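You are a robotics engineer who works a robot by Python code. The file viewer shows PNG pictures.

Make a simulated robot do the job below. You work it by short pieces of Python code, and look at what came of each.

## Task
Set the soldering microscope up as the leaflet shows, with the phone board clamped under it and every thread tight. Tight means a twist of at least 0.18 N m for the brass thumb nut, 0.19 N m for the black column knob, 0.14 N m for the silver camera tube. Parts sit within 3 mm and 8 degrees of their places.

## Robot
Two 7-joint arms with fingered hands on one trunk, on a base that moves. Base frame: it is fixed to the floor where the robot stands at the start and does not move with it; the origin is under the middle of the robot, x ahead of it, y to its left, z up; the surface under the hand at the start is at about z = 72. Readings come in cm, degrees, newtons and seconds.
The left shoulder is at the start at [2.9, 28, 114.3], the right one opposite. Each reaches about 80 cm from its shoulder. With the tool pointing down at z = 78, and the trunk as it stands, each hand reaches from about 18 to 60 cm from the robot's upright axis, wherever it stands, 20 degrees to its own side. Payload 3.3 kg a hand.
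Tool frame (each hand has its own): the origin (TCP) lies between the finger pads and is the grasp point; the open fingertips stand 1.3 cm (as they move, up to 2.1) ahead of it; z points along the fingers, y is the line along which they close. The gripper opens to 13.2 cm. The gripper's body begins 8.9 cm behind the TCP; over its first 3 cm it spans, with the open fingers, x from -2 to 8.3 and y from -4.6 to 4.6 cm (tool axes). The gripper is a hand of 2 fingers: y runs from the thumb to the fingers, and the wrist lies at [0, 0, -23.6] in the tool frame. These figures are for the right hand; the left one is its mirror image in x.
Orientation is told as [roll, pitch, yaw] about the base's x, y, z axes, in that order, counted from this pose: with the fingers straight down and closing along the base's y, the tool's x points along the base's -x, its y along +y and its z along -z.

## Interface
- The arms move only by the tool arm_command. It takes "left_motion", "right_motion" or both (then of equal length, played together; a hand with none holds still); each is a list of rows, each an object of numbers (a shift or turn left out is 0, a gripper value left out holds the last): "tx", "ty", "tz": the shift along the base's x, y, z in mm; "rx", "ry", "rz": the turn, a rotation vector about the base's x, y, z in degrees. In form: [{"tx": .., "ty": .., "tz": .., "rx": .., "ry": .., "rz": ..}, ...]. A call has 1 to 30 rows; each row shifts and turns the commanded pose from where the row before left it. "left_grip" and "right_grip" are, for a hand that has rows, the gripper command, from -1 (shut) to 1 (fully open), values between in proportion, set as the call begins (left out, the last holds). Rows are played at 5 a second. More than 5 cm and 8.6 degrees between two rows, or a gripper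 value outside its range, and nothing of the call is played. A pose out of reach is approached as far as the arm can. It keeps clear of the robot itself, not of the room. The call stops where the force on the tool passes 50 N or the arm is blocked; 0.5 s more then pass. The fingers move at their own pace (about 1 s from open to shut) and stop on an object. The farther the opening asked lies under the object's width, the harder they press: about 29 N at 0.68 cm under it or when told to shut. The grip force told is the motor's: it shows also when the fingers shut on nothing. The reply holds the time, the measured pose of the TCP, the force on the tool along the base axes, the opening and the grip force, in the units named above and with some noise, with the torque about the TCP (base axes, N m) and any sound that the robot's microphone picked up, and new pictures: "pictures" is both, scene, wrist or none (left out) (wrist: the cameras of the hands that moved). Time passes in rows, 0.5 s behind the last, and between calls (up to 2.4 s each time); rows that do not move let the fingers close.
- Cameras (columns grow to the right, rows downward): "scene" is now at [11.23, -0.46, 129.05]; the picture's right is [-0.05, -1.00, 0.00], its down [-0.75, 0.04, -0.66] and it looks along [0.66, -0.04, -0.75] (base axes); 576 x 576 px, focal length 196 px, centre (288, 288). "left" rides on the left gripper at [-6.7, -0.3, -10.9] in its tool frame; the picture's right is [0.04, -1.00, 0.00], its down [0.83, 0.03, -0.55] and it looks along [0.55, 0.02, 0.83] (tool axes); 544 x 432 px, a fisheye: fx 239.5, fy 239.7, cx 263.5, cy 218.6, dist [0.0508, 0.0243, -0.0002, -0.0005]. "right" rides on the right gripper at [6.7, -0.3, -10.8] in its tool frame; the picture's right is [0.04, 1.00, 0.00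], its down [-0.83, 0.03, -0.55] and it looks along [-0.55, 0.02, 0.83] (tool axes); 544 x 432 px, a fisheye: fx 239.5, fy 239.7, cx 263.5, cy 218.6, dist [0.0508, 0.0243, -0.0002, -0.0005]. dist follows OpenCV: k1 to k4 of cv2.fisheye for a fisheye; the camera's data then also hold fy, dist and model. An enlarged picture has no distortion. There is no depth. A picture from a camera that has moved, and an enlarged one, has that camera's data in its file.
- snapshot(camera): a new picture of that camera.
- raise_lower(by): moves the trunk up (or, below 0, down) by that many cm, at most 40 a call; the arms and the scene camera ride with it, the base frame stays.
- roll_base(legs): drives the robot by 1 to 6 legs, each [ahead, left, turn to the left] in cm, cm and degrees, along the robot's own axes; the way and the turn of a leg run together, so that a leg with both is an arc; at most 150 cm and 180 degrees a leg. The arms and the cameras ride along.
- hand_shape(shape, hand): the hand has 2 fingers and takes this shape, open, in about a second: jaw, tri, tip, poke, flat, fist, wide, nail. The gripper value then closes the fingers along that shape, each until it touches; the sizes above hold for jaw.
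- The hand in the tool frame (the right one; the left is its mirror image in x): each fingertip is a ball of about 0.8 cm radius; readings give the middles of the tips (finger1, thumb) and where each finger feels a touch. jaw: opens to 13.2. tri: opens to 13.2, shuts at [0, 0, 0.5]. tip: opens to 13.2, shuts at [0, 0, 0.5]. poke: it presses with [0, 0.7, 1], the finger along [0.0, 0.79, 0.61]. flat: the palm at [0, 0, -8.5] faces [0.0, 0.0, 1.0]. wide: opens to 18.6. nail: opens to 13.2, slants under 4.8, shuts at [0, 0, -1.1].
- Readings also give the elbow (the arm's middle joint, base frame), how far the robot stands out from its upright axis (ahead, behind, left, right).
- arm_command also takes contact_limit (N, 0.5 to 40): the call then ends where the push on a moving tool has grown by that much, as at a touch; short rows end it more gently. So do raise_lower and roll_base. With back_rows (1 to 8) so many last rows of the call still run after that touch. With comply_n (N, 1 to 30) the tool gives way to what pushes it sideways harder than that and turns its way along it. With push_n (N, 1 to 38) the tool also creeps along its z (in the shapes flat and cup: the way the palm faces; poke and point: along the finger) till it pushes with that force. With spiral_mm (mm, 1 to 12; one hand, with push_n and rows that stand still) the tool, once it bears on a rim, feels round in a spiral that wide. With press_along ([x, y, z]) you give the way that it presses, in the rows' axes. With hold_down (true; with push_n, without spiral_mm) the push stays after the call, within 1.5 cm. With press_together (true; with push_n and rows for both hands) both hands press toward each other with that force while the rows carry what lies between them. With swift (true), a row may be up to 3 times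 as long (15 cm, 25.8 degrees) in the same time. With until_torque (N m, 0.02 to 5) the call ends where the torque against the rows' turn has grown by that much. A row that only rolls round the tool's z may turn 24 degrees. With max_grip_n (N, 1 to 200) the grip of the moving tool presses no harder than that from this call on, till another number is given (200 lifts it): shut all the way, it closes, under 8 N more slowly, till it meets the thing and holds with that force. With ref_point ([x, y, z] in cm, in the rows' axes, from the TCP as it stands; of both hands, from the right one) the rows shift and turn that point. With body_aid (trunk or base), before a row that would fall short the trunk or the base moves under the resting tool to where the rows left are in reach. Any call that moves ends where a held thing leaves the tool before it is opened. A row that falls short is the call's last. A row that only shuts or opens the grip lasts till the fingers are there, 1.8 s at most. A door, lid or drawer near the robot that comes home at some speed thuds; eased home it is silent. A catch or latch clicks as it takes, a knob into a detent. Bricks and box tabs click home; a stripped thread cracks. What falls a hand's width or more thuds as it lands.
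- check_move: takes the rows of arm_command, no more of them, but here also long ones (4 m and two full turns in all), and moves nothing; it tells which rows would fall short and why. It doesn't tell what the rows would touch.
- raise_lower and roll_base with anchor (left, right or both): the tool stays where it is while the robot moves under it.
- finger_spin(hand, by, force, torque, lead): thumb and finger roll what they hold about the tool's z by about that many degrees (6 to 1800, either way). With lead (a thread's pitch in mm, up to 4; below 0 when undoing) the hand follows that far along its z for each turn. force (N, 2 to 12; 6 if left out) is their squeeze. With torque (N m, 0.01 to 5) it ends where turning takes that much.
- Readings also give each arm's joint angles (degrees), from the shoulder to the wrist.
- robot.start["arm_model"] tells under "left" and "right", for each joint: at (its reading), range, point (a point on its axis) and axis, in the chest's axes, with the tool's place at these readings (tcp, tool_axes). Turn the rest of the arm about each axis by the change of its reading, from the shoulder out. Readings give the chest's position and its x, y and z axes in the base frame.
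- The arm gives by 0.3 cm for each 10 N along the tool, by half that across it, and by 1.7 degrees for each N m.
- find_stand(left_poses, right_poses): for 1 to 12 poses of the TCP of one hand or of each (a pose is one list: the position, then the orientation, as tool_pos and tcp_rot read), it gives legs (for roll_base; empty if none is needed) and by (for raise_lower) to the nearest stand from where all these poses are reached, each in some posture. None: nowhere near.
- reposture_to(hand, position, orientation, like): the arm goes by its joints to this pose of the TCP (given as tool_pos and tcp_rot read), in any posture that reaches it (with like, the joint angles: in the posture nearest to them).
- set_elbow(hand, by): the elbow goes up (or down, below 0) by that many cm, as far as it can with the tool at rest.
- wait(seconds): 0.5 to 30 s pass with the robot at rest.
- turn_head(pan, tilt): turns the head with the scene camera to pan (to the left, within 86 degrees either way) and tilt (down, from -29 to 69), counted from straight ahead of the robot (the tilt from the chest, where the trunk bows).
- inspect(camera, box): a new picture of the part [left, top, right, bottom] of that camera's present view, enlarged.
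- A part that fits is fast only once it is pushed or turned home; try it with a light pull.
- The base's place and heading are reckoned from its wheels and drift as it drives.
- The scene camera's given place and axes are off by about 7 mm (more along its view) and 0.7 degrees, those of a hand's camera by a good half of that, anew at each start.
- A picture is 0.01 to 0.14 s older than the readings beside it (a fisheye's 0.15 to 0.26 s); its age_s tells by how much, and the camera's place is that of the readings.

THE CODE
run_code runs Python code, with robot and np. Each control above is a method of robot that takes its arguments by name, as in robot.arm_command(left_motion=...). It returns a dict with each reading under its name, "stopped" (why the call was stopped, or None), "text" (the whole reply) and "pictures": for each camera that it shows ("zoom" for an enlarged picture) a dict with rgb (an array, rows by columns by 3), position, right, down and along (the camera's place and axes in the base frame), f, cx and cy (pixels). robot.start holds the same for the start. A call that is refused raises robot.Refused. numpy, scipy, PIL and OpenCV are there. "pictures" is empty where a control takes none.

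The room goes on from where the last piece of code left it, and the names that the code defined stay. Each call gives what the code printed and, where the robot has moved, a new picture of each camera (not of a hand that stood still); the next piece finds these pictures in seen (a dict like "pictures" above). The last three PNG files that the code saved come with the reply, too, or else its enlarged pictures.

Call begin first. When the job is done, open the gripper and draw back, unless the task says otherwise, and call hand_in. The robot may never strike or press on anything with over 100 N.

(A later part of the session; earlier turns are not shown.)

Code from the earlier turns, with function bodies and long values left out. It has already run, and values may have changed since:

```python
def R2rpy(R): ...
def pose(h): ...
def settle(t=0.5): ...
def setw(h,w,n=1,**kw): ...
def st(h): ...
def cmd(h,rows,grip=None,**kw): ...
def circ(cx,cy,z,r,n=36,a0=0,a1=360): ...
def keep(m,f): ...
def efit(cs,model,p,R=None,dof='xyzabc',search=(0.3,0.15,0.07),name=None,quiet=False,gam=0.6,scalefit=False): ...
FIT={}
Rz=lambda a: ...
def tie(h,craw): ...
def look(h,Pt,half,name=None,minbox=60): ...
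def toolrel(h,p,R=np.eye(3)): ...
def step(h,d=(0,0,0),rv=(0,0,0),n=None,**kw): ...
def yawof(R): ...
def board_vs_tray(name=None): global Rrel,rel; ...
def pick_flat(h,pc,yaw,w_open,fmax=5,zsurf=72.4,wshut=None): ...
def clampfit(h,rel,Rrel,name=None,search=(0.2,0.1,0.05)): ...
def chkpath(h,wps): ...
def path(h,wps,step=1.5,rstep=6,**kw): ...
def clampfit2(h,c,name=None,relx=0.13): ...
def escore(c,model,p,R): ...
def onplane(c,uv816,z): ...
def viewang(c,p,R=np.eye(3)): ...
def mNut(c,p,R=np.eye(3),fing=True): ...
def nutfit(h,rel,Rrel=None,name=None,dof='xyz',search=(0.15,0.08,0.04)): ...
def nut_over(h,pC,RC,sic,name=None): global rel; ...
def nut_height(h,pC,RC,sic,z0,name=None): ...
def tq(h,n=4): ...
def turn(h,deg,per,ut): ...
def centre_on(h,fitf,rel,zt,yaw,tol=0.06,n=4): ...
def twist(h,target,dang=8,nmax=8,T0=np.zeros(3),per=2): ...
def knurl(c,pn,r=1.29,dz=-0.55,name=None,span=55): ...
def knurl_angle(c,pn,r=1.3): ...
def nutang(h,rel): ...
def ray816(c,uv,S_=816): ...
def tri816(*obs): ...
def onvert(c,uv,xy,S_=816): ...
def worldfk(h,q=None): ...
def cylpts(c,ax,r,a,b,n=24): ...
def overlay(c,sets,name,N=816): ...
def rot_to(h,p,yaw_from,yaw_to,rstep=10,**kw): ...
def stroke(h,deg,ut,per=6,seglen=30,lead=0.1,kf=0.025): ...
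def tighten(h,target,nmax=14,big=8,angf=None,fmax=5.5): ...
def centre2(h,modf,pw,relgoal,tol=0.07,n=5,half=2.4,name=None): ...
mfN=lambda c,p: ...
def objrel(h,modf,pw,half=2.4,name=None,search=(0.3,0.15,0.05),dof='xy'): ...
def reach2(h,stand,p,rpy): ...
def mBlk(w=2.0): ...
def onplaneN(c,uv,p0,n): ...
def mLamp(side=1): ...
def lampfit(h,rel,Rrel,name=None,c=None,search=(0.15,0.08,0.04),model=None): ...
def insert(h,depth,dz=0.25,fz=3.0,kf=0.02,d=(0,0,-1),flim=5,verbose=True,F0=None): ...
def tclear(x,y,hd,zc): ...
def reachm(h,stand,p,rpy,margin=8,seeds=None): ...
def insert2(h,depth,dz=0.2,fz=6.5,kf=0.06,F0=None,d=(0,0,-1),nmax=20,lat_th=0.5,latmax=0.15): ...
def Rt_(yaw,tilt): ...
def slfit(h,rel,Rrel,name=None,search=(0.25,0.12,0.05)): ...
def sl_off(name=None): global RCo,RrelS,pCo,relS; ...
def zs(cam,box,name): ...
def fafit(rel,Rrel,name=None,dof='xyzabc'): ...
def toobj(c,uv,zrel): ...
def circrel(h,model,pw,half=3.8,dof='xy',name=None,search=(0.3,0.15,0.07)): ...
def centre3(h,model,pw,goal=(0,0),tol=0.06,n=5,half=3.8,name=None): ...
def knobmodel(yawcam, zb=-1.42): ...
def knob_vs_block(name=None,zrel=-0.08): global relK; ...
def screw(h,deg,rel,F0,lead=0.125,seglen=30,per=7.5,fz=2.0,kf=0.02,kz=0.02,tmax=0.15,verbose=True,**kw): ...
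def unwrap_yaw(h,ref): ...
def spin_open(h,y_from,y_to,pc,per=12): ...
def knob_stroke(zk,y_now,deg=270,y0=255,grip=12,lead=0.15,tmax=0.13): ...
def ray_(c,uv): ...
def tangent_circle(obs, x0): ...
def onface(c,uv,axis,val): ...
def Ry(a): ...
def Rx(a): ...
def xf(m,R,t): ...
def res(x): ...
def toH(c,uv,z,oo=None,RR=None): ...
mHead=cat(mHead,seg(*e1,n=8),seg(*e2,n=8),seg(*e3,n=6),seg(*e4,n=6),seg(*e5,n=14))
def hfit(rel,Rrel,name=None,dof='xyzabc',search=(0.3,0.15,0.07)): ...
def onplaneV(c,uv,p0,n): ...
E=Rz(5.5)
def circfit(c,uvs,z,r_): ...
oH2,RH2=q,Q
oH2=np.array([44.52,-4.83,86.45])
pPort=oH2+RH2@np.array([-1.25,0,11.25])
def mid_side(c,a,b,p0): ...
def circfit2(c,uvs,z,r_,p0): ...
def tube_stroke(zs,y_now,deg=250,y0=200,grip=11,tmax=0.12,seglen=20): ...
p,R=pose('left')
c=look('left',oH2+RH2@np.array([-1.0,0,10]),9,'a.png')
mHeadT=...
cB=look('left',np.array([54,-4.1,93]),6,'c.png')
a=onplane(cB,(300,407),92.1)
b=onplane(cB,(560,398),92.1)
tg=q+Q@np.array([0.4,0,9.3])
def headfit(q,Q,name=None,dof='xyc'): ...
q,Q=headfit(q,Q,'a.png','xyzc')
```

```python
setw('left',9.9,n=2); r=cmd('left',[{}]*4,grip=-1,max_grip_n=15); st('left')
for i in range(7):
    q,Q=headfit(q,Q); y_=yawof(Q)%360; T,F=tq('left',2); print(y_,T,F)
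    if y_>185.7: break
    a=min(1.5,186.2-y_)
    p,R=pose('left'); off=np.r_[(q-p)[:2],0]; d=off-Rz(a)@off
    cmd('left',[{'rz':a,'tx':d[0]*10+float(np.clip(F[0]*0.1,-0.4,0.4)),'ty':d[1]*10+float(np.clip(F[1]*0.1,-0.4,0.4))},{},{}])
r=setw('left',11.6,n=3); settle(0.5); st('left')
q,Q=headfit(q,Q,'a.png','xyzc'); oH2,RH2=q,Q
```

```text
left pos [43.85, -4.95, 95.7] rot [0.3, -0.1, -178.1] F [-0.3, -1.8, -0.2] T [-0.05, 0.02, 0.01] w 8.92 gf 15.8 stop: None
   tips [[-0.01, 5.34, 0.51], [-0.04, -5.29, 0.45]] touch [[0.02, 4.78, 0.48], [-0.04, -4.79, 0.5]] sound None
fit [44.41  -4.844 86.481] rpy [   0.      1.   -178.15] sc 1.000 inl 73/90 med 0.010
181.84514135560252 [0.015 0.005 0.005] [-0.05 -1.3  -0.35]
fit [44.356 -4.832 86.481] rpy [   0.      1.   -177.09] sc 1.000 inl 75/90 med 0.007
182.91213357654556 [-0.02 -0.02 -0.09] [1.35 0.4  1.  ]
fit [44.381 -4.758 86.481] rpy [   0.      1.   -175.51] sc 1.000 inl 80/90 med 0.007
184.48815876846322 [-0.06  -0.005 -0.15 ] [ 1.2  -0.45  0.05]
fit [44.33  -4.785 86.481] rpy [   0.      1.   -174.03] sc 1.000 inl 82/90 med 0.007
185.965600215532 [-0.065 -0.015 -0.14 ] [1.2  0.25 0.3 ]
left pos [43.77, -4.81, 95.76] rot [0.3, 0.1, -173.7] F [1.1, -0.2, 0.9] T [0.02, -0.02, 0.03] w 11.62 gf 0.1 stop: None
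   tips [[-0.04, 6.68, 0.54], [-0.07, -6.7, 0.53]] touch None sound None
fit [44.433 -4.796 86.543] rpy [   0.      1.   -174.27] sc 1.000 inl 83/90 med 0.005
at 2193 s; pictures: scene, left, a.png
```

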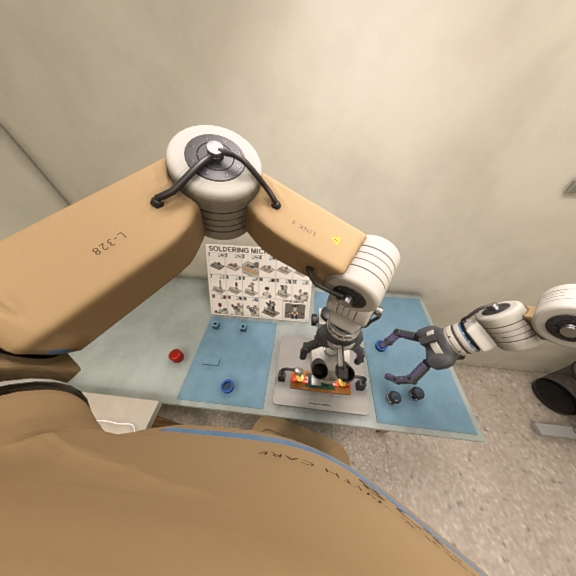

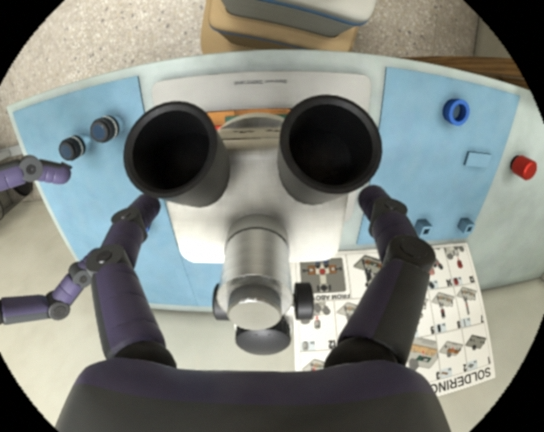

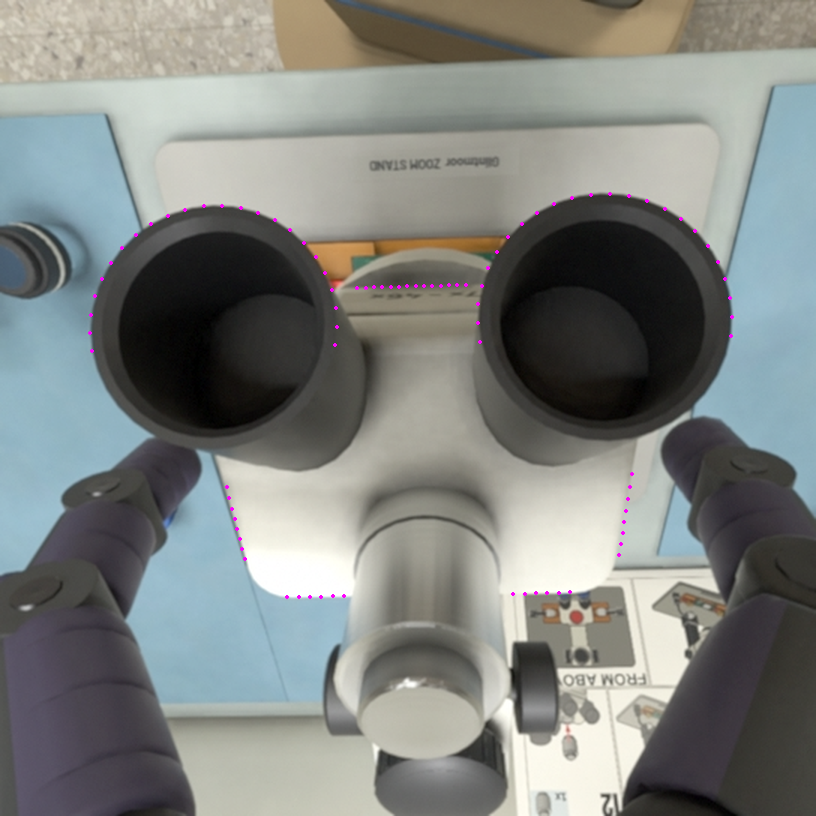

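```python
p,R=pose('left')
r=path('left',[(p+np.array([0,0,9]),R)],step=1.0,contact_limit=4)
setw('left',4.4,n=3)
r=path('left',[(np.array([45.58,-4.7,104.5]),Rt_(186,0)),(np.array([45.58,-4.7,100.45]),Rt_(186,0))],step=0.7,contact_limit=4); settle(0.5)
m=circ(0,0,0,1.55,n=36,a0=186-125,a1=186+125)
q,rel=centre3('left',m,np.array([45.55,-4.7,100.82]),goal=(0.0,0.05),tol=0.06,n=5,half=2.8,name='a.png')
T0,F0=tq('left',4); print(T0,F0)
setw('left',3.6,n=1); r=cmd('left',[{}]*3,grip=-1,max_grip_n=26); st('left')
for i in range(6):
    T,F=tq('left',1); F=F-F0; print(pose('left')[0],F)
    if F[2]>7: break
    cmd('left',[{'tz':-1.0,'tx':float(np.clip(F[0]*0.12,-0.5,0.5)),'ty':float(np.clip(F[1]*0.12,-0.5,0.5))},{}])
st('left')
```

```text
rel [-0.032  0.085 -0.355] obj [ 45.45   -4.726 100.82 ]
[ 0.002  0.01  -0.015] [0.15  0.125 0.2  ]
left pos [45.48, -4.65, 100.38] rot [-0.3, -0.1, -173.7] F [-0.5, -0.1, -0.4] T [-0.04, -0.01, 0.03] w 2.66 gf 26.4 stop: None
   tips [[0.06, 2.11, 0.5], [0.02, -1.89, 0.42]] touch [[-0.06, 1.64, 0.45], [-0.05, -1.44, 0.34]] sound None
[ 45.48  -4.65 100.39] [0.15  0.375 0.1  ]
[ 45.51  -4.68 100.37] [-1.85   0.775  0.7  ]
[ 45.51  -4.66 100.35] [-3.75   0.075  2.9  ]
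[ 45.5   -4.7  100.34] [-2.35   1.375  2.3  ]
[ 45.56  -4.74 100.35] [-3.15   2.175  5.2  ]
[ 45.54  -4.77 100.32] [-3.15   2.775  8.6  ]
left pos [45.54, -4.77, 100.32] rot [-0.3, 0.0, -173.7] F [-3.0, 2.9, 8.8] T [0.01, 0.0, 0.04] w 2.67 gf 26.5 stop: None
   tips [[0.06, 2.11, 0.5], [0.02, -1.97, 0.4]] touch [[0.04, 1.69, 0.44], [0.0, -1.36, 0.35]] sound None
at 2212 s; pictures: scene, left, a.png
```

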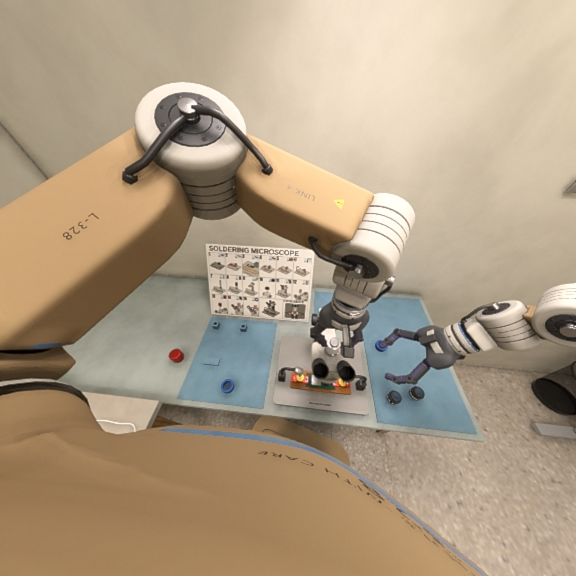

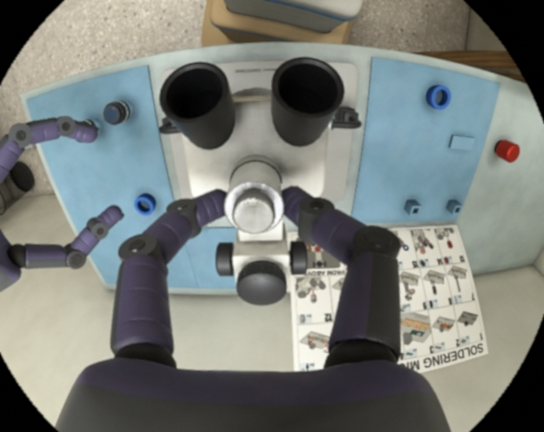

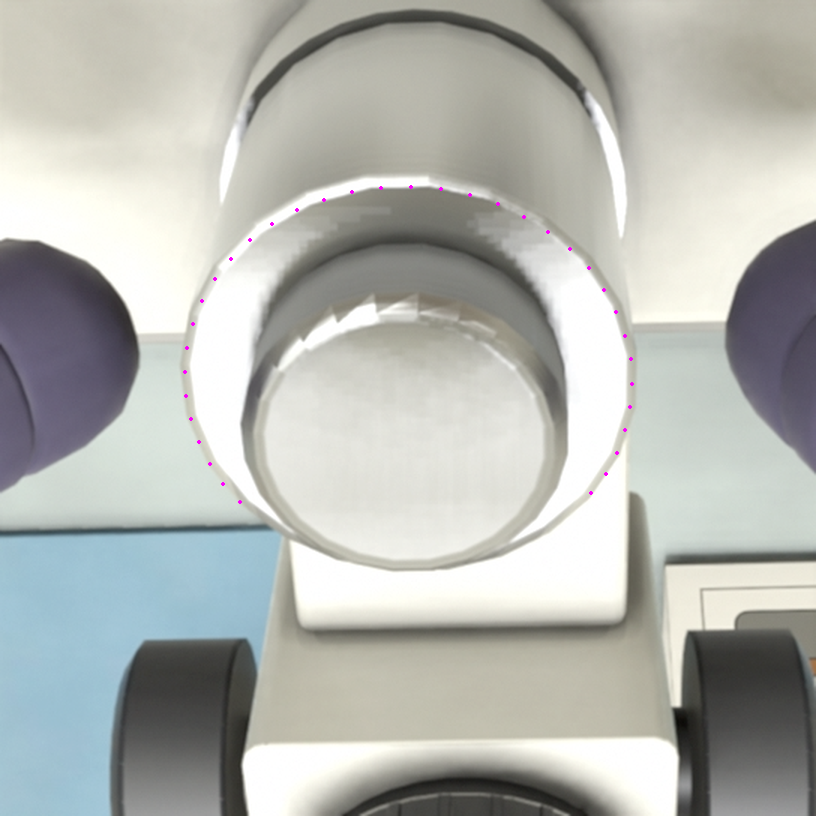

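```python
cmd('left',[{'tx':-0.7,'ty':1.1},{}]); T,F=tq('left',2); print(T,F)
def headyaw():
    c=look('left',oH2+RH2@np.array([2.5,0,11]),6.0)
    q,Q,*_=efit([c],(mHeadT[0][:48],mHeadT[1][:48]),oH2,RH2,dof='xyc',quiet=True); return round(yawof(Q)%360,2)
print(headyaw())
for i in range(9):
    r=cmd('left',[{'rz':-2.5,'tx':float(np.clip(F[0]*0.12,-0.4,0.4)),'ty':float(np.clip((F[1]+1)*0.12,-0.4,0.4)),'tz':float(np.clip((F[2]-9)*0.15,-0.4,0.4))},{},{},{}])
    T=np.array(r['left_ft_torque']); F=np.array(r['left_contact_force'])
    print(i,round(R2rpy(pose('left')[1])[2]%360,1),T,F,headyaw(),r.get('sound'))
    if T[2]>0.25: break
print(tq('left',3))
```

```text
[-0.06  -0.005  0.03 ] [-1.4   1.05  7.35]
185.71
0 184.2 [-0.05  0.01  0.23] [-1.7  1.  10.2] 185.56 None
1 181.5 [-0.01  0.    0.23] [-1.4 -0.1  8.8] 184.33 None
2 179.6 [ 0.01 -0.04  0.23] [-1.3  1.2  6.7] 183.23 None
3 176.7 [-0.06  0.03  0.25] [ 0.6 -0.7  8. ] 182.64 None
4 174.1 [-0.06 -0.01  0.29] [-0.8 -2.4  7.6] 182.59 None
(array([-0.057,  0.017,  0.237]), array([-0.867, -1.2  ,  7.9  ]))
at 2220 s; pictures: scene, left, 3181_zoom.png, 3183_zoom.png, 3185_zoom.png
```

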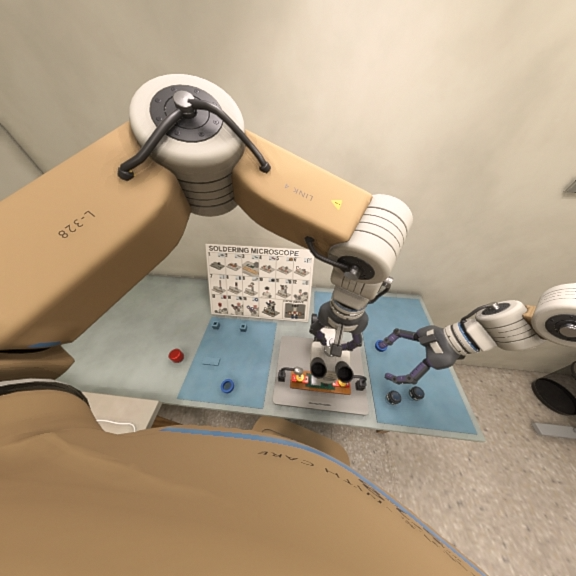

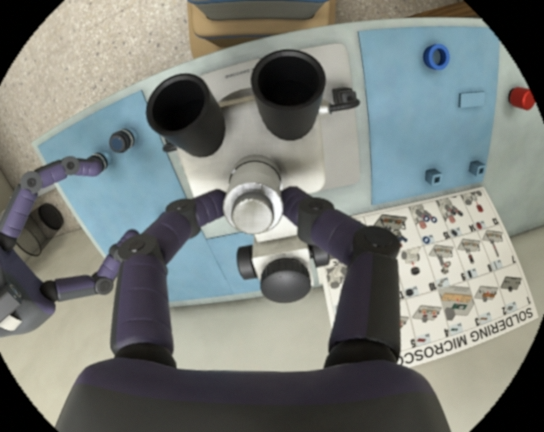

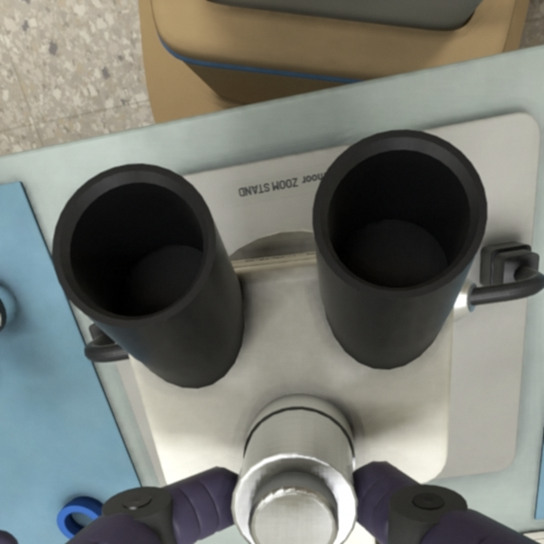

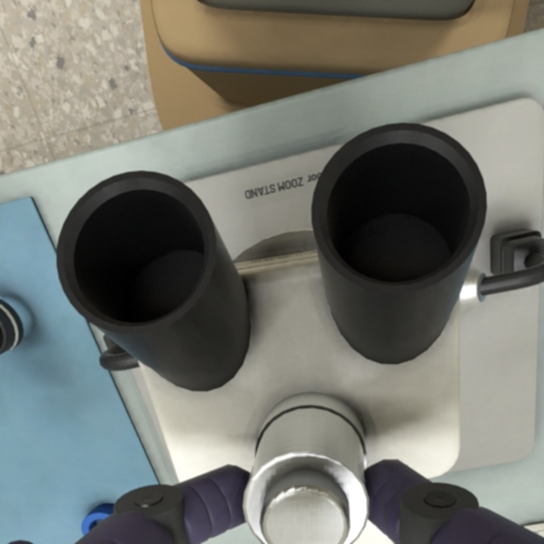

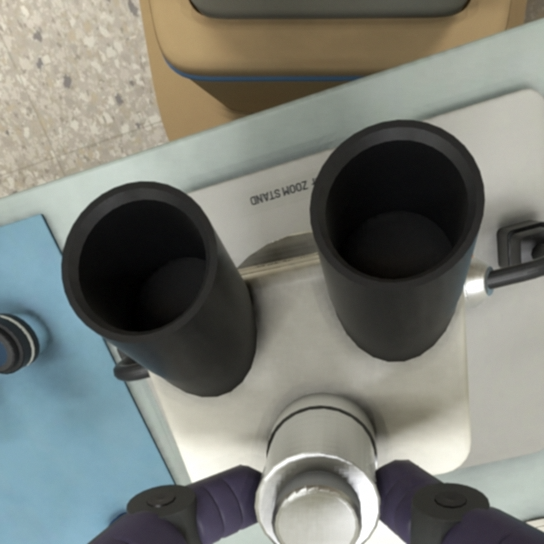

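```python
cmd('left',[{'rz':1.5,'tz':1.5},{'tz':1.5},{}]); print(tq('left',2))
setw('left',4.4,n=2); st('left')
p,R=pose('left')
r=path('left',[(p+np.array([0,0,4.5]),R)],step=0.8,contact_limit=4)
setw('left',11.6,n=3)
q,Q=oH2.copy(),Rz(182.6)@Ry(1)
tg=q+Q@np.array([0.4,0,9.3])
r=path('left',[(np.array([tg[0],tg[1],104]),Rt_(182.6,0)),(np.array([tg[0],tg[1],95.8]),Rt_(182.6,0))],step=0.8,contact_limit=4); settle(0.6); st('left')
q,Q=headfit(q,Q,None,'xyzc'); rel=toolrel('left',q,Q)[0]; print(rel)
p,R=pose('left'); d=R@np.array([0,rel[1]-0.03,0]); cmd('left',[{'tx':d[0]*10,'ty':d[1]*10},{}])
setw('left',9.9,n=2); r=cmd('left',[{}]*4,grip=-1,max_grip_n=15); st('left')
for i in range(7):
    q,Q=headfit(q,Q); y_=yawof(Q)%360; T,F=tq('left',2); print(y_,T,F)
    if y_>185.8: break
    a=min(1.5,186.3-y_)
    p,R=pose('left'); off=np.r_[(q-p)[:2],0]; d=off-Rz(a)@off
    cmd('left',[{'rz':a,'tx':d[0]*10+float(np.clip(F[0]*0.1,-0.4,0.4)),'ty':d[1]*10+float(np.clip(F[1]*0.1,-0.4,0.4))},{},{}])
r=setw('left',11.6,n=3); settle(0.5); st('left')
q,Q=headfit(q,Q,'a.png','xyzc'); oH2,RH2=q,Q
p,R=pose('left')
r=path('left',[(p+np.array([0,0,10]),R)],step=1.0,contact_limit=4); st('left')
cPr=look('right',pPort+np.array([0,0,-2]),9,'c.png')
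```

```text
(array([-0.055,  0.   ,  0.09 ]), array([ 1.  , -2.15,  1.3 ]))
left pos [45.37, -4.53, 100.43] rot [-0.3, 0.3, 175.2] F [0.7, -0.3, -0.3] T [-0.04, 0.02, 0.02] w 4.39 gf 0.1 stop: None
   tips [[0.02, 3.0, 0.51], [-0.01, -3.11, 0.49]] touch None sound None
left pos [43.9, -4.68, 95.69] rot [-0.4, -0.3, -177.6] F [-0.7, -0.2, -0.2] T [0.03, -0.02, -0.04] w 11.6 gf 0.1 stop: None
   tips [[-0.03, 6.63, 0.5], [0.02, -6.61, 0.47]] touch None sound None
fit [44.51  -4.892 86.616] rpy [   0.      1.   -177.05] sc 1.000 inl 79/90 med 0.008
[0.633 0.245 9.091]
left pos [43.92, -4.98, 95.7] rot [-0.4, -0.2, -177.6] F [0.1, -1.3, 0.9] T [0.01, -0.02, 0.01] w 8.95 gf 15.3 stop: None
   tips [[-0.07, 5.2, 0.5], [0.02, -5.41, 0.5]] touch [[0.01, 4.7, 0.51], [0.05, -4.9, 0.41]] sound None
fit [44.452 -4.855 86.616] rpy [   0.      1.   -176.98] sc 1.000 inl 66/90 med 0.011
183.02353733907154 [0.035 0.005 0.005] [ 0.2  -0.95  0.05]
fit [44.464 -4.848 86.616] rpy [   0.      1.   -175.95] sc 1.000 inl 71/90 med 0.010
184.0464625887157 [ 0.115 -0.005 -0.125] [ 1.2 -1.3  1.2]
fit [44.493 -4.841 86.616] rpy [   0.      1.   -174.83] sc 1.000 inl 73/90 med 0.011
185.17103425606228 [ 0.035  0.    -0.13 ] [1.6  0.65 0.9 ]
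fit [44.403 -4.812 86.616] rpy [   0.      1.   -173.39] sc 1.000 inl 53/90 med 0.020
186.60996876979414 [ 0.02   0.015 -0.12 ] [0.5  0.55 1.75]
left pos [43.69, -5.02, 95.55] rot [-0.4, -0.3, -173.7] F [0.1, -0.3, 1.0] T [0.02, 0.0, -0.02] w 11.63 gf 0.0 stop: None
   tips [[0.02, 6.61, 0.49], [-0.08, -6.69, 0.52]] touch None sound None
fit [44.465 -4.818 86.577] rpy [   0.     1.  -173.6] sc 1.000 inl 79/90 med 0.007
left pos [43.66, -5.0, 105.58] rot [-0.3, -0.2, -173.6] F [-0.5, -0.3, 0.3] T [0.01, 0.03, -0.01] w 11.63 gf 0.1 stop: None
   tips [[0.02, 6.61, 0.49], [-0.08, -6.69, 0.52]] touch None sound None
at 2248 s; pictures: scene, left, a.png, c.png
```

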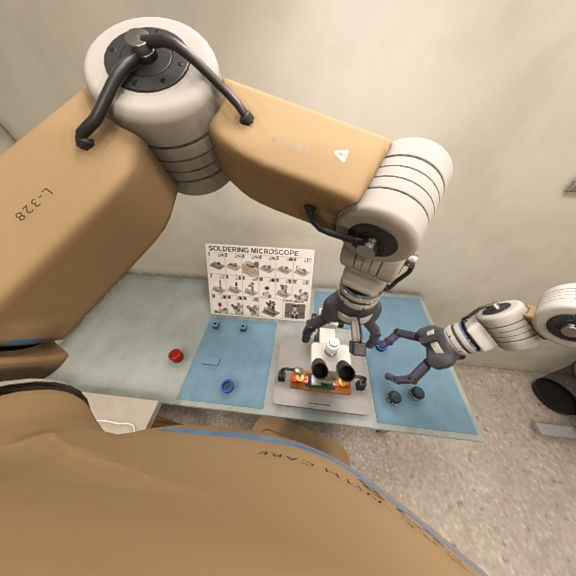

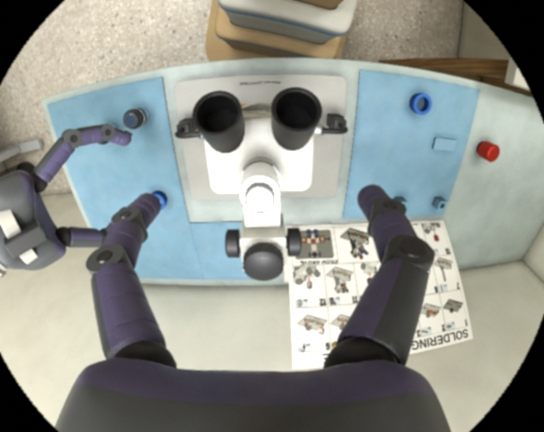

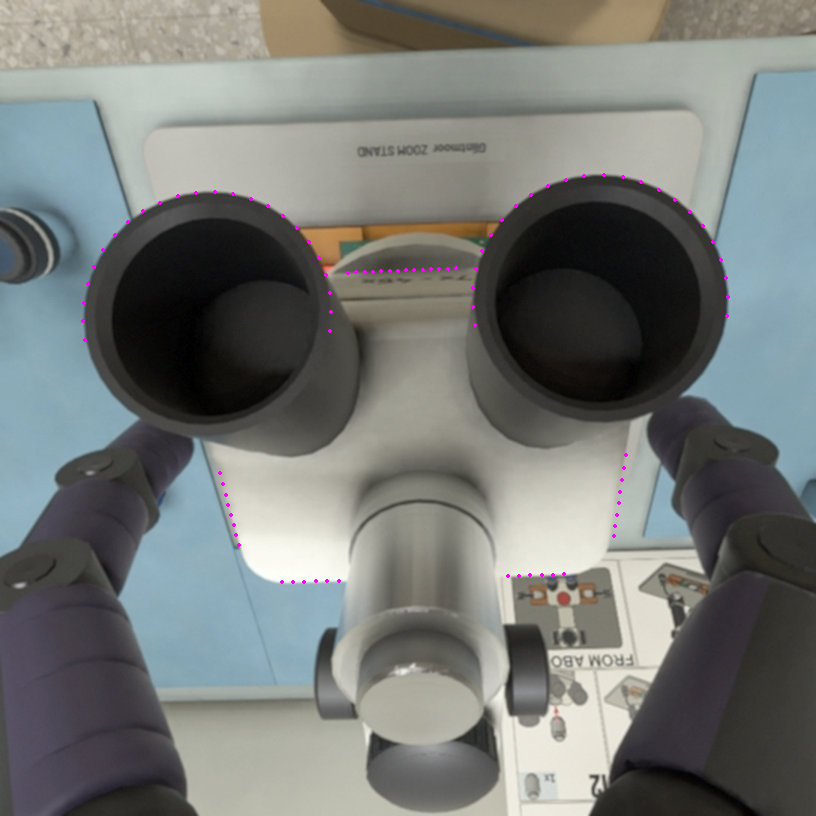

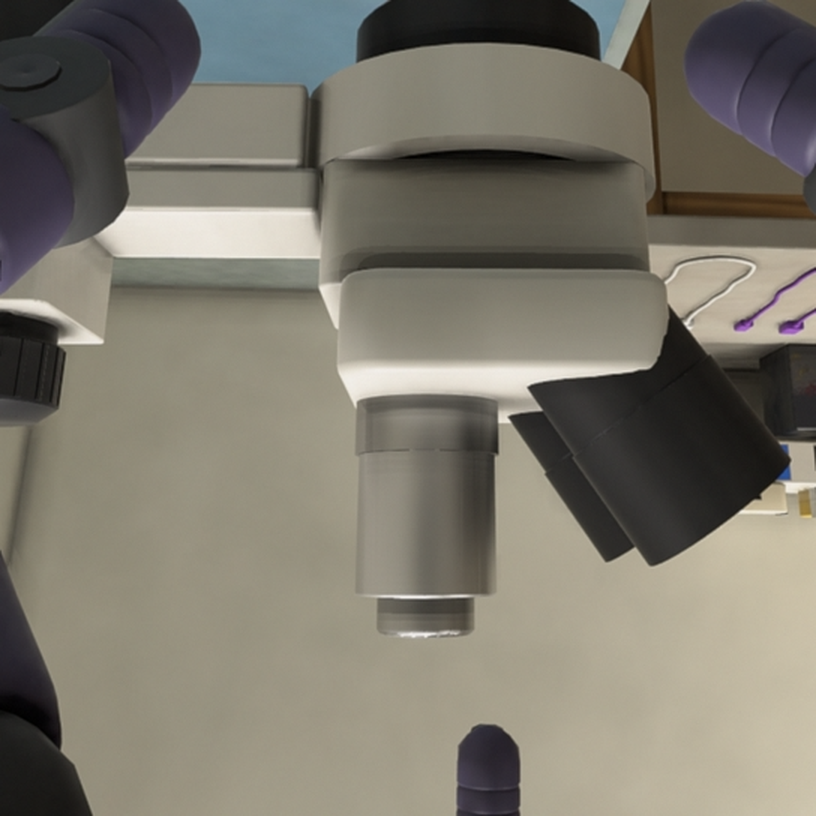

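```python
setw('left',6.4,n=2)
wl=[(np.array([46,12,105.5]),Rt_(150,0)),(np.array([49,32,93]),Rt_(110,0)),(np.array([46,45,86]),Rt_(96,0)),(np.array([43,46.7,80.5]),Rt_(96,0))]
print(chkpath('left',wl))
r=path('left',wl,step=2,rstep=6); settle(0.6); st('left')
mCap=circ(0,0,0,1.75,n=40)
q,rel=circrel('left',mCap,np.array([42.9,46.7,76.55]),half=3.5,dof='xys',name='a.png',search=(0.4,0.2,0.08)); print(q,rel,FIT['sc'])
cC1=look('left',np.array([42.9,46.7,75]),3.5,'b.png')
```

```text
(8, 'every row is in reach\nleft fingertips at the last pose, as now bent (base frame): [[39.3, 46.3, 79.9], [47.0, 47.1, 80.0]]')
left pos [42.96, 46.9, 80.2] rot [0.1, 0.3, 96.1] F [-0.4, -0.7, 0.1] T [-0.01, -0.04, 0.0] w 6.33 gf 0.0 stop: None
   tips [[0.02, 4.05, 0.44], [0.07, -4.01, 0.44]] touch None sound None
[42.681 46.814 76.55 ] [-0.03   0.236  3.7  ] 1.0281361704695076
at 2258 s; pictures: scene, left, a.png, b.png
```

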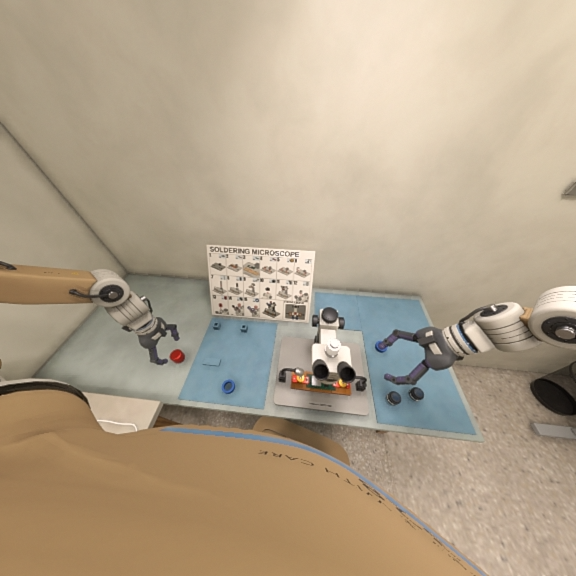

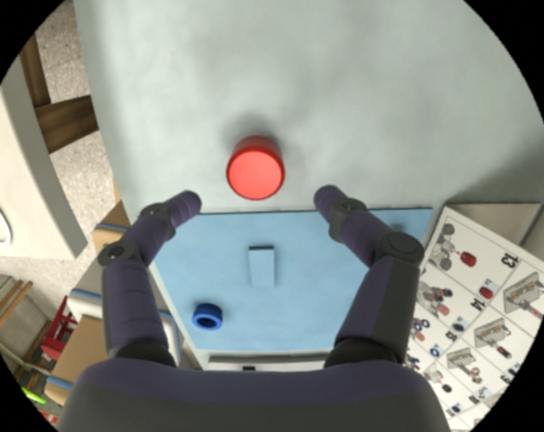

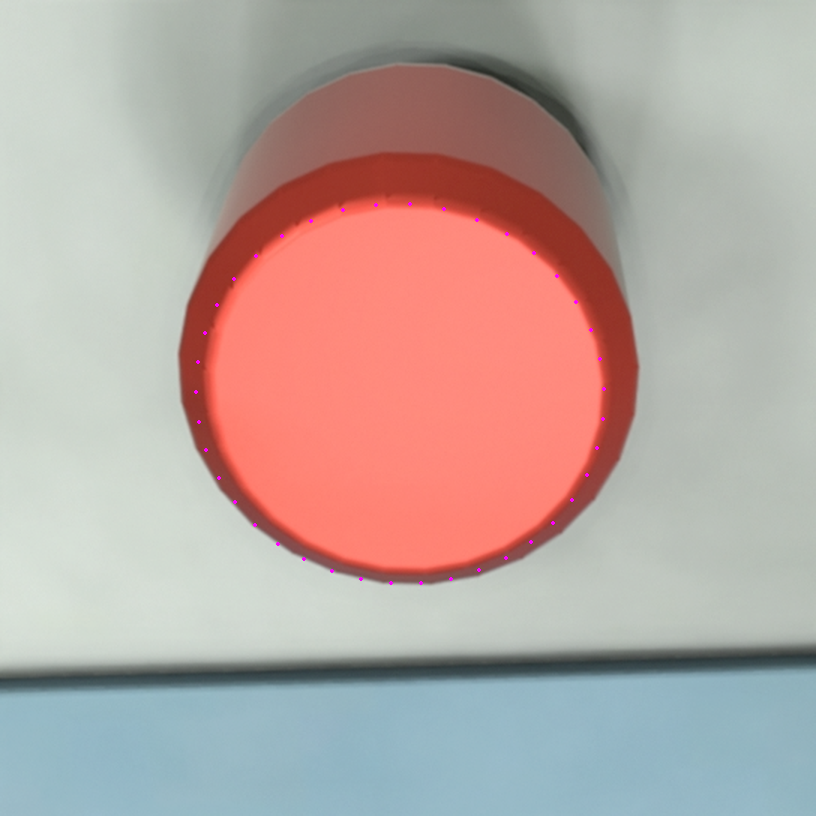

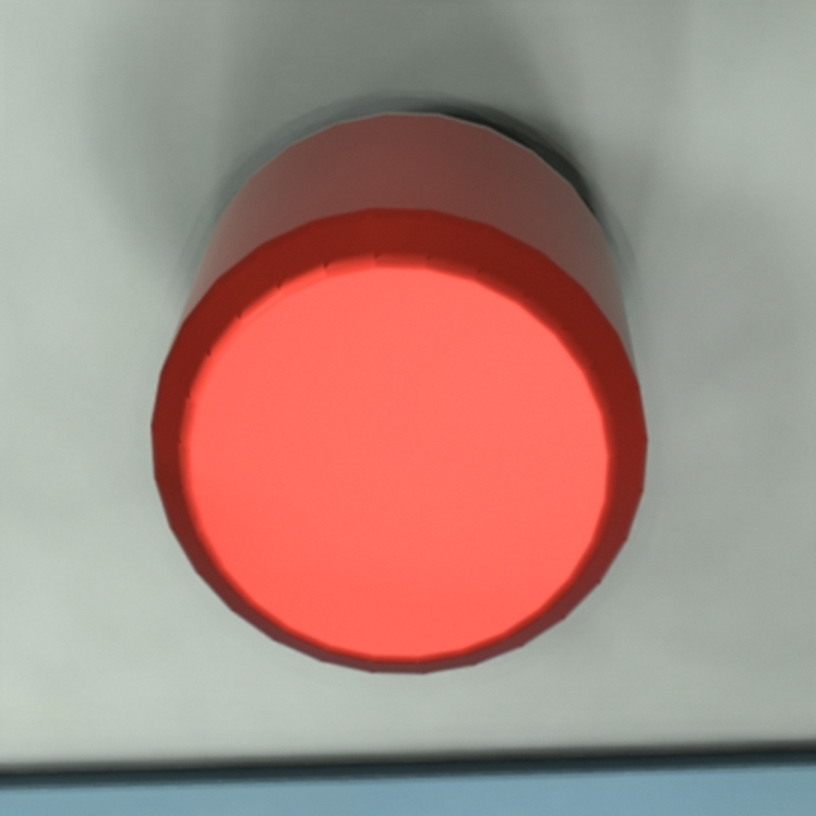

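```python
mCap=circ(0,0,0,2.05,n=44)
q,rel=circrel('left',mCap,np.array([42.75,46.85,76.25]),half=3.5,dof='xyz'); print(q,rel)
r=path('left',[(np.array([q[0],q[1],75.6]),Rt_(96,0))],step=0.8,contact_limit=4); settle(0.5); st('left')
q2,rel2=circrel('left',mCap,q,half=3.2,dof='xyz',name='a.png'); print(q2,rel2)
q,rel=centre3('left',mCap,q2,goal=(0,0.05),tol=0.07,half=3.2)
setw('left',4.7,n=2); r=cmd('left',[{}]*4,grip=-1,max_grip_n=14); st('left')
q2,relC=circrel('left',mCap,q,half=3.2,dof='xyz',name='b.png'); print(q2,relC)
p,R=pose('left')
r=path('left',[(p+np.array([0,0,6]),R)],step=0.8); settle(0.5); st('left')
p,R=pose('left'); print(circrel('left',mCap,p+R@relC,half=3.2,dof='xyz',name='c.png'))
```

```text
[42.739 46.899 76.237] [-0.11   0.168  4.013]
left pos [42.74, 46.91, 75.52] rot [0.1, 0.3, 96.1] F [0.2, 0.6, 0.2] T [-0.02, 0.02, -0.03] w 6.33 gf 0.1 stop: None
   tips [[0.02, 4.05, 0.44], [0.07, -4.01, 0.44]] touch None sound None
[42.673 46.997 76.194] [-0.087  0.07  -0.625]
 rel [-0.086  0.068 -0.625] obj [42.675 46.995 76.194]
 rel [-0.036  0.097 -0.689] obj [42.626 47.001 76.194]
left pos [42.73, 46.8, 75.62] rot [0.1, 0.3, 96.1] F [0.3, -0.8, 0.2] T [0.0, 0.02, 0.0] w 3.76 gf 14.0 stop: None
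   tips [[0.03, 2.58, 0.48], [0.06, -2.58, 0.43]] touch [[0.06, 2.03, 0.55], [-0.01, -2.11, 0.4]] sound None
[42.736 46.968 76.296] [-0.031 -0.015 -0.751]
left pos [42.73, 46.79, 81.71] rot [0.1, 0.3, 96.1] F [-0.2, -0.3, -0.8] T [-0.02, -0.04, -0.02] w 3.76 gf 13.7 stop: None
   tips [[0.03, 2.58, 0.48], [0.06, -2.58, 0.43]] touch [[-0.01, 2.06, 0.46], [-0.04, -2.08, 0.45]] sound None
(array([42.705, 46.818, 82.42 ]), array([-0.028, -0.015, -0.744]))
at 2267 s; pictures: scene, left, a.png, b.png, c.png
```

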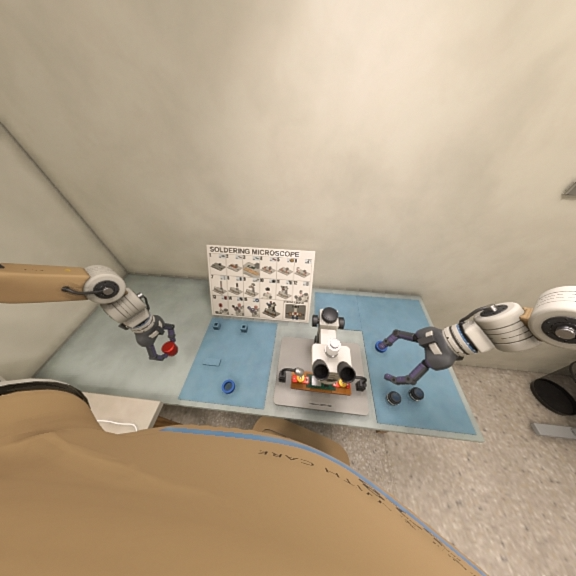

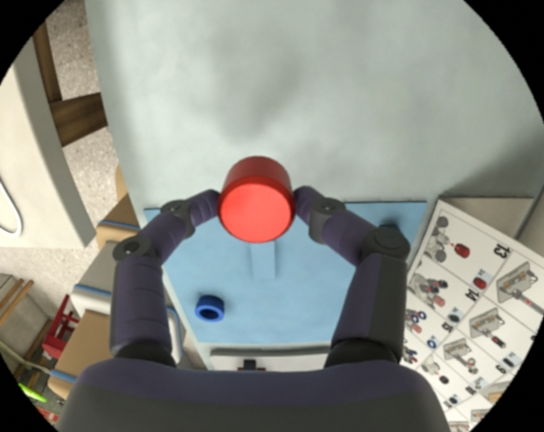

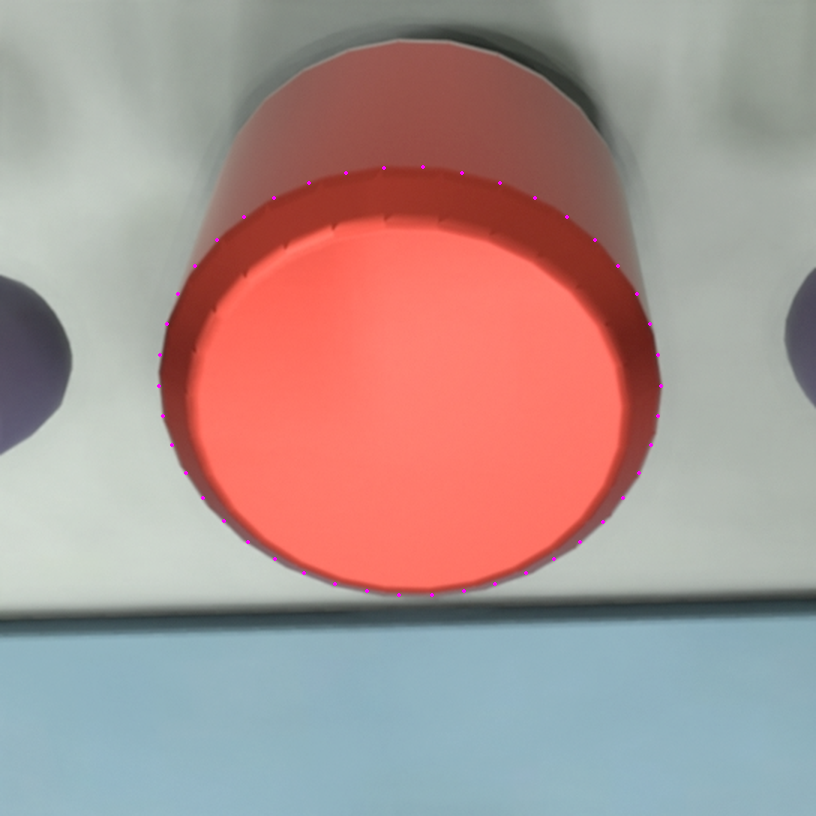

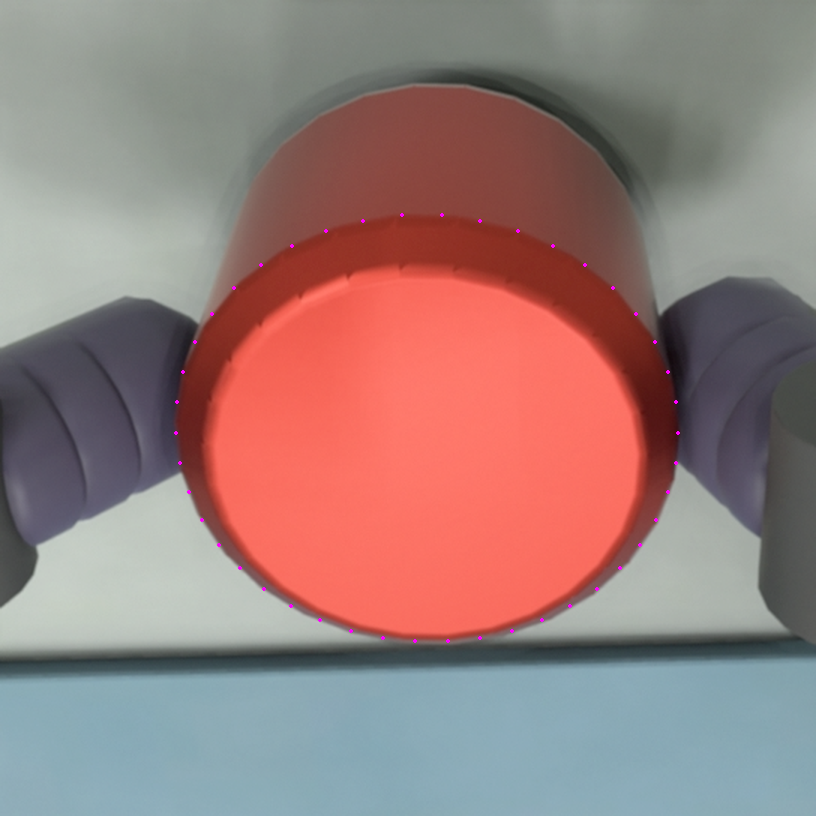

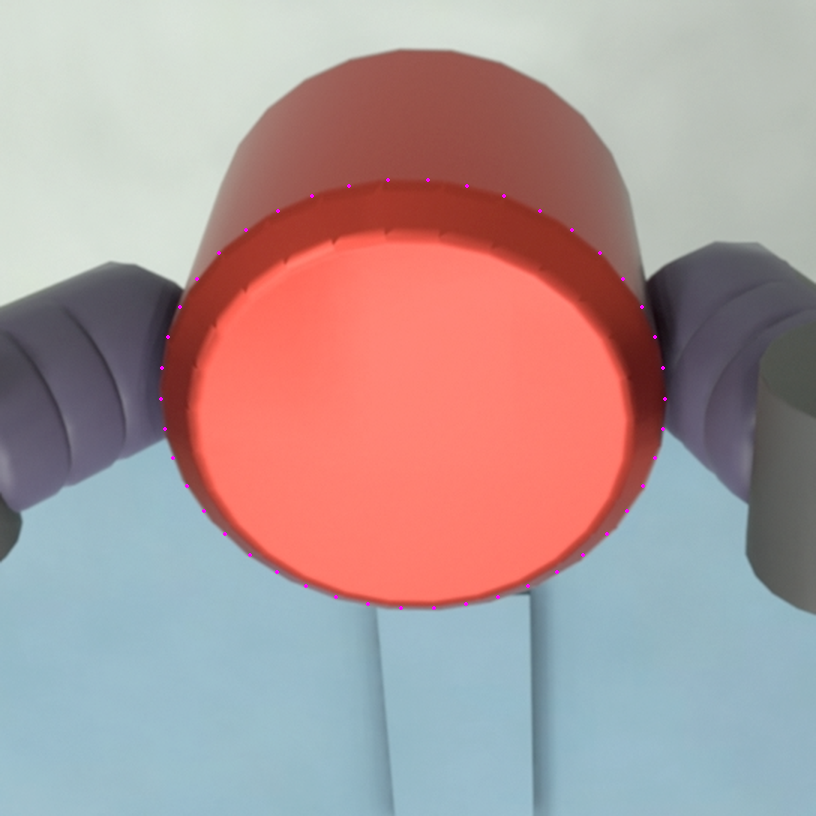

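```python
wr=[(np.array([47,-19,97.5]),Rt_(95.5,-35))]
print(chkpath('right',wr))
wl=[(np.array([46,45,87]),Rt_(96,0)),(np.array([50,31,96]),Rt_(110,0)),(np.array([47,12,107.5]),Rt_(150,0)),(np.array([45.5,-4.7,107.5]),Rt_(186,0)),(np.array([45.5,-4.7,106.1]),Rt_(186,0))]
print(chkpath('left',wl))
r=path('right',wr,step=2,rstep=6); st('right')
r=path('left',wl[:4],step=1.6,rstep=6); r=path('left',wl[4:],step=0.6,contact_limit=4); settle(0.6); st('left')
pTT=np.array([45.45,-4.7,101.75])
cP=look('left',pTT+np.array([0,0,1]),4,'a.png')
cPr=look('right',pTT+np.array([0,0,1]),4.5,'b.png')
```

```text
(1, 'every row is in reach\nright fingertips at the last pose, as now bent (base frame): [[43.1, -19.1, 97.2], [51.0, -18.4, 97.3]]')
(9, 'every row is in reach\nleft fingertips at the last pose, as now bent (base frame): [[45.8, -7.3, 105.6], [45.2, -2.1, 105.7]]')
right pos [46.95, -19.04, 97.36] rot [-0.1, -35.1, 95.5] F [0.4, -0.8, 0.5] T [0.0, -0.03, 0.01] w 6.18 gf 0.1 stop: None
   tips [[-0.01, 3.88, 0.59], [-0.01, -4.02, 0.56]] touch None sound None
left pos [45.44, -4.64, 106.04] rot [-0.1, 0.0, -173.7] F [0.3, 0.7, -1.3] T [0.0, 0.01, 0.02] w 3.71 gf 13.5 stop: None
   tips [[0.03, 2.58, 0.48], [0.02, -2.74, 0.47]] touch [[-0.02, 2.07, 0.56], [-0.03, -2.13, 0.38]] sound None
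at 2280 s; pictures: scene, right, left, a.png, b.png
```

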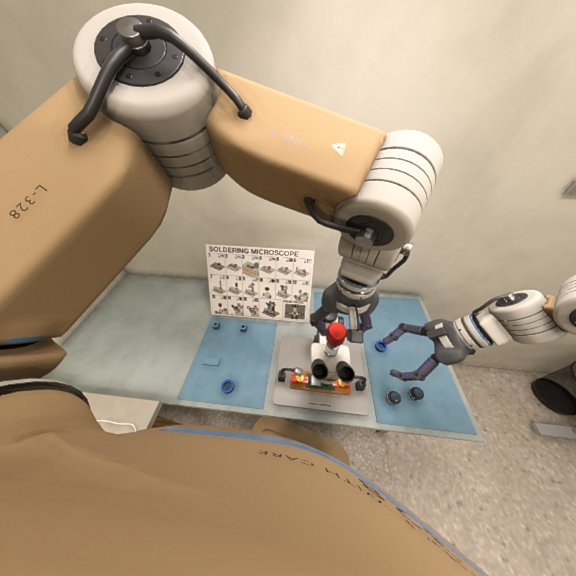

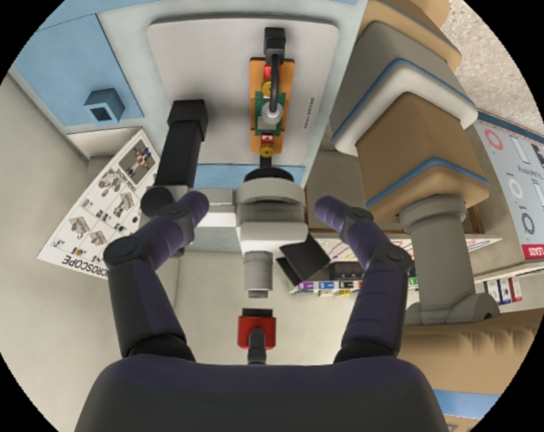

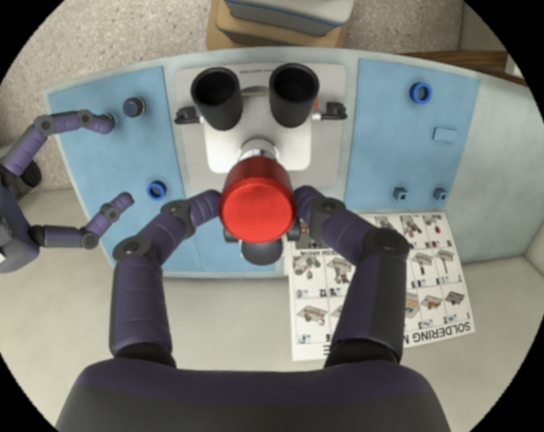

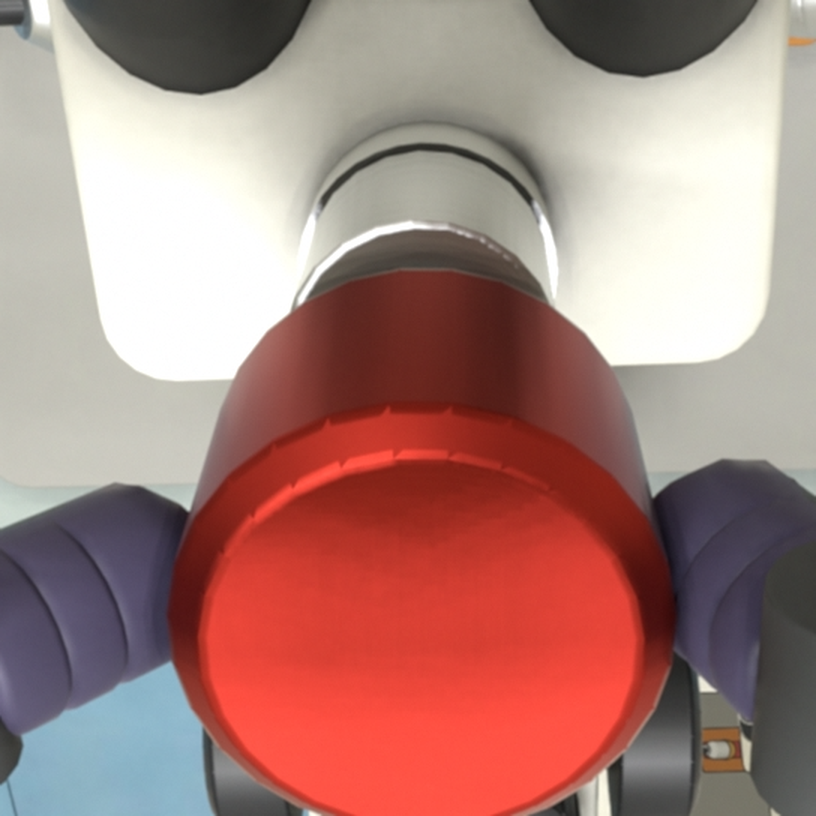

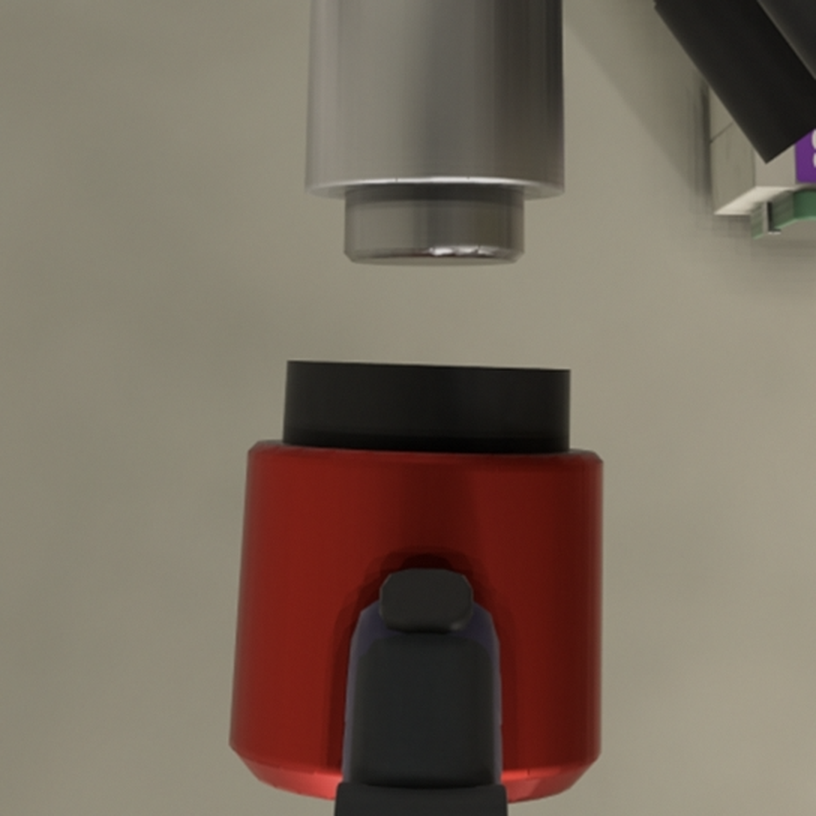

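```python
for nm,a,b in [('tube low',(312,5),(562,10)),('tube sh',(305,182),(565,188)),('spigot',(344,250),(524,253)),('ring low',(287,362),(571,371)),('red low',(247,455),(604,465)),('red high',(230,742),(601,752))]:
    print(nm,mid_side(cPr,a,b,pTT))
print('tube sh',circfit2(cP,[(294,305),(330,255),(380,227),(428,221),(480,232),(525,262),(548,298)],100.85,1.6,pTT))
print('cap low',circfit2(cP,[(236,378),(285,318),(350,280),(425,267),(500,280),(565,318),(610,368)],103.9,2.05,pTT))
p,R=pose('left'); q2,rel2=circrel('left',mCap,p+R@relC,half=3.2,dof='xy'); print(E.T@(q2-pTT))
```

```text
tube low (array([-0.03 ,  0.   , -3.373]), np.float64(3.146))
tube sh (array([-0.059, -0.   , -1.23 ]), np.float64(3.174))
spigot (array([-0.065, -0.   , -0.46 ]), np.float64(2.172))
ring low (array([-0.04 ,  0.   ,  0.833]), np.float64(3.364))
red low (array([-0.028,  0.   ,  1.848]), np.float64(4.163))
red high (array([0.005, 0.   , 4.781]), np.float64(4.134))
tube sh (array([ 0.032, -0.027,  0.   ]), array([-0.01, -0.01,  0.  ,  0.  ,  0.01,  0.01, -0.03]))
cap low (array([-0.022,  0.071,  0.   ]), array([-0.01, -0.01,  0.01,  0.01,  0.01, -0.01, -0.01]))
[0.002 0.088 5.041]
at 2280 s; pictures: 3264_zoom.png
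```

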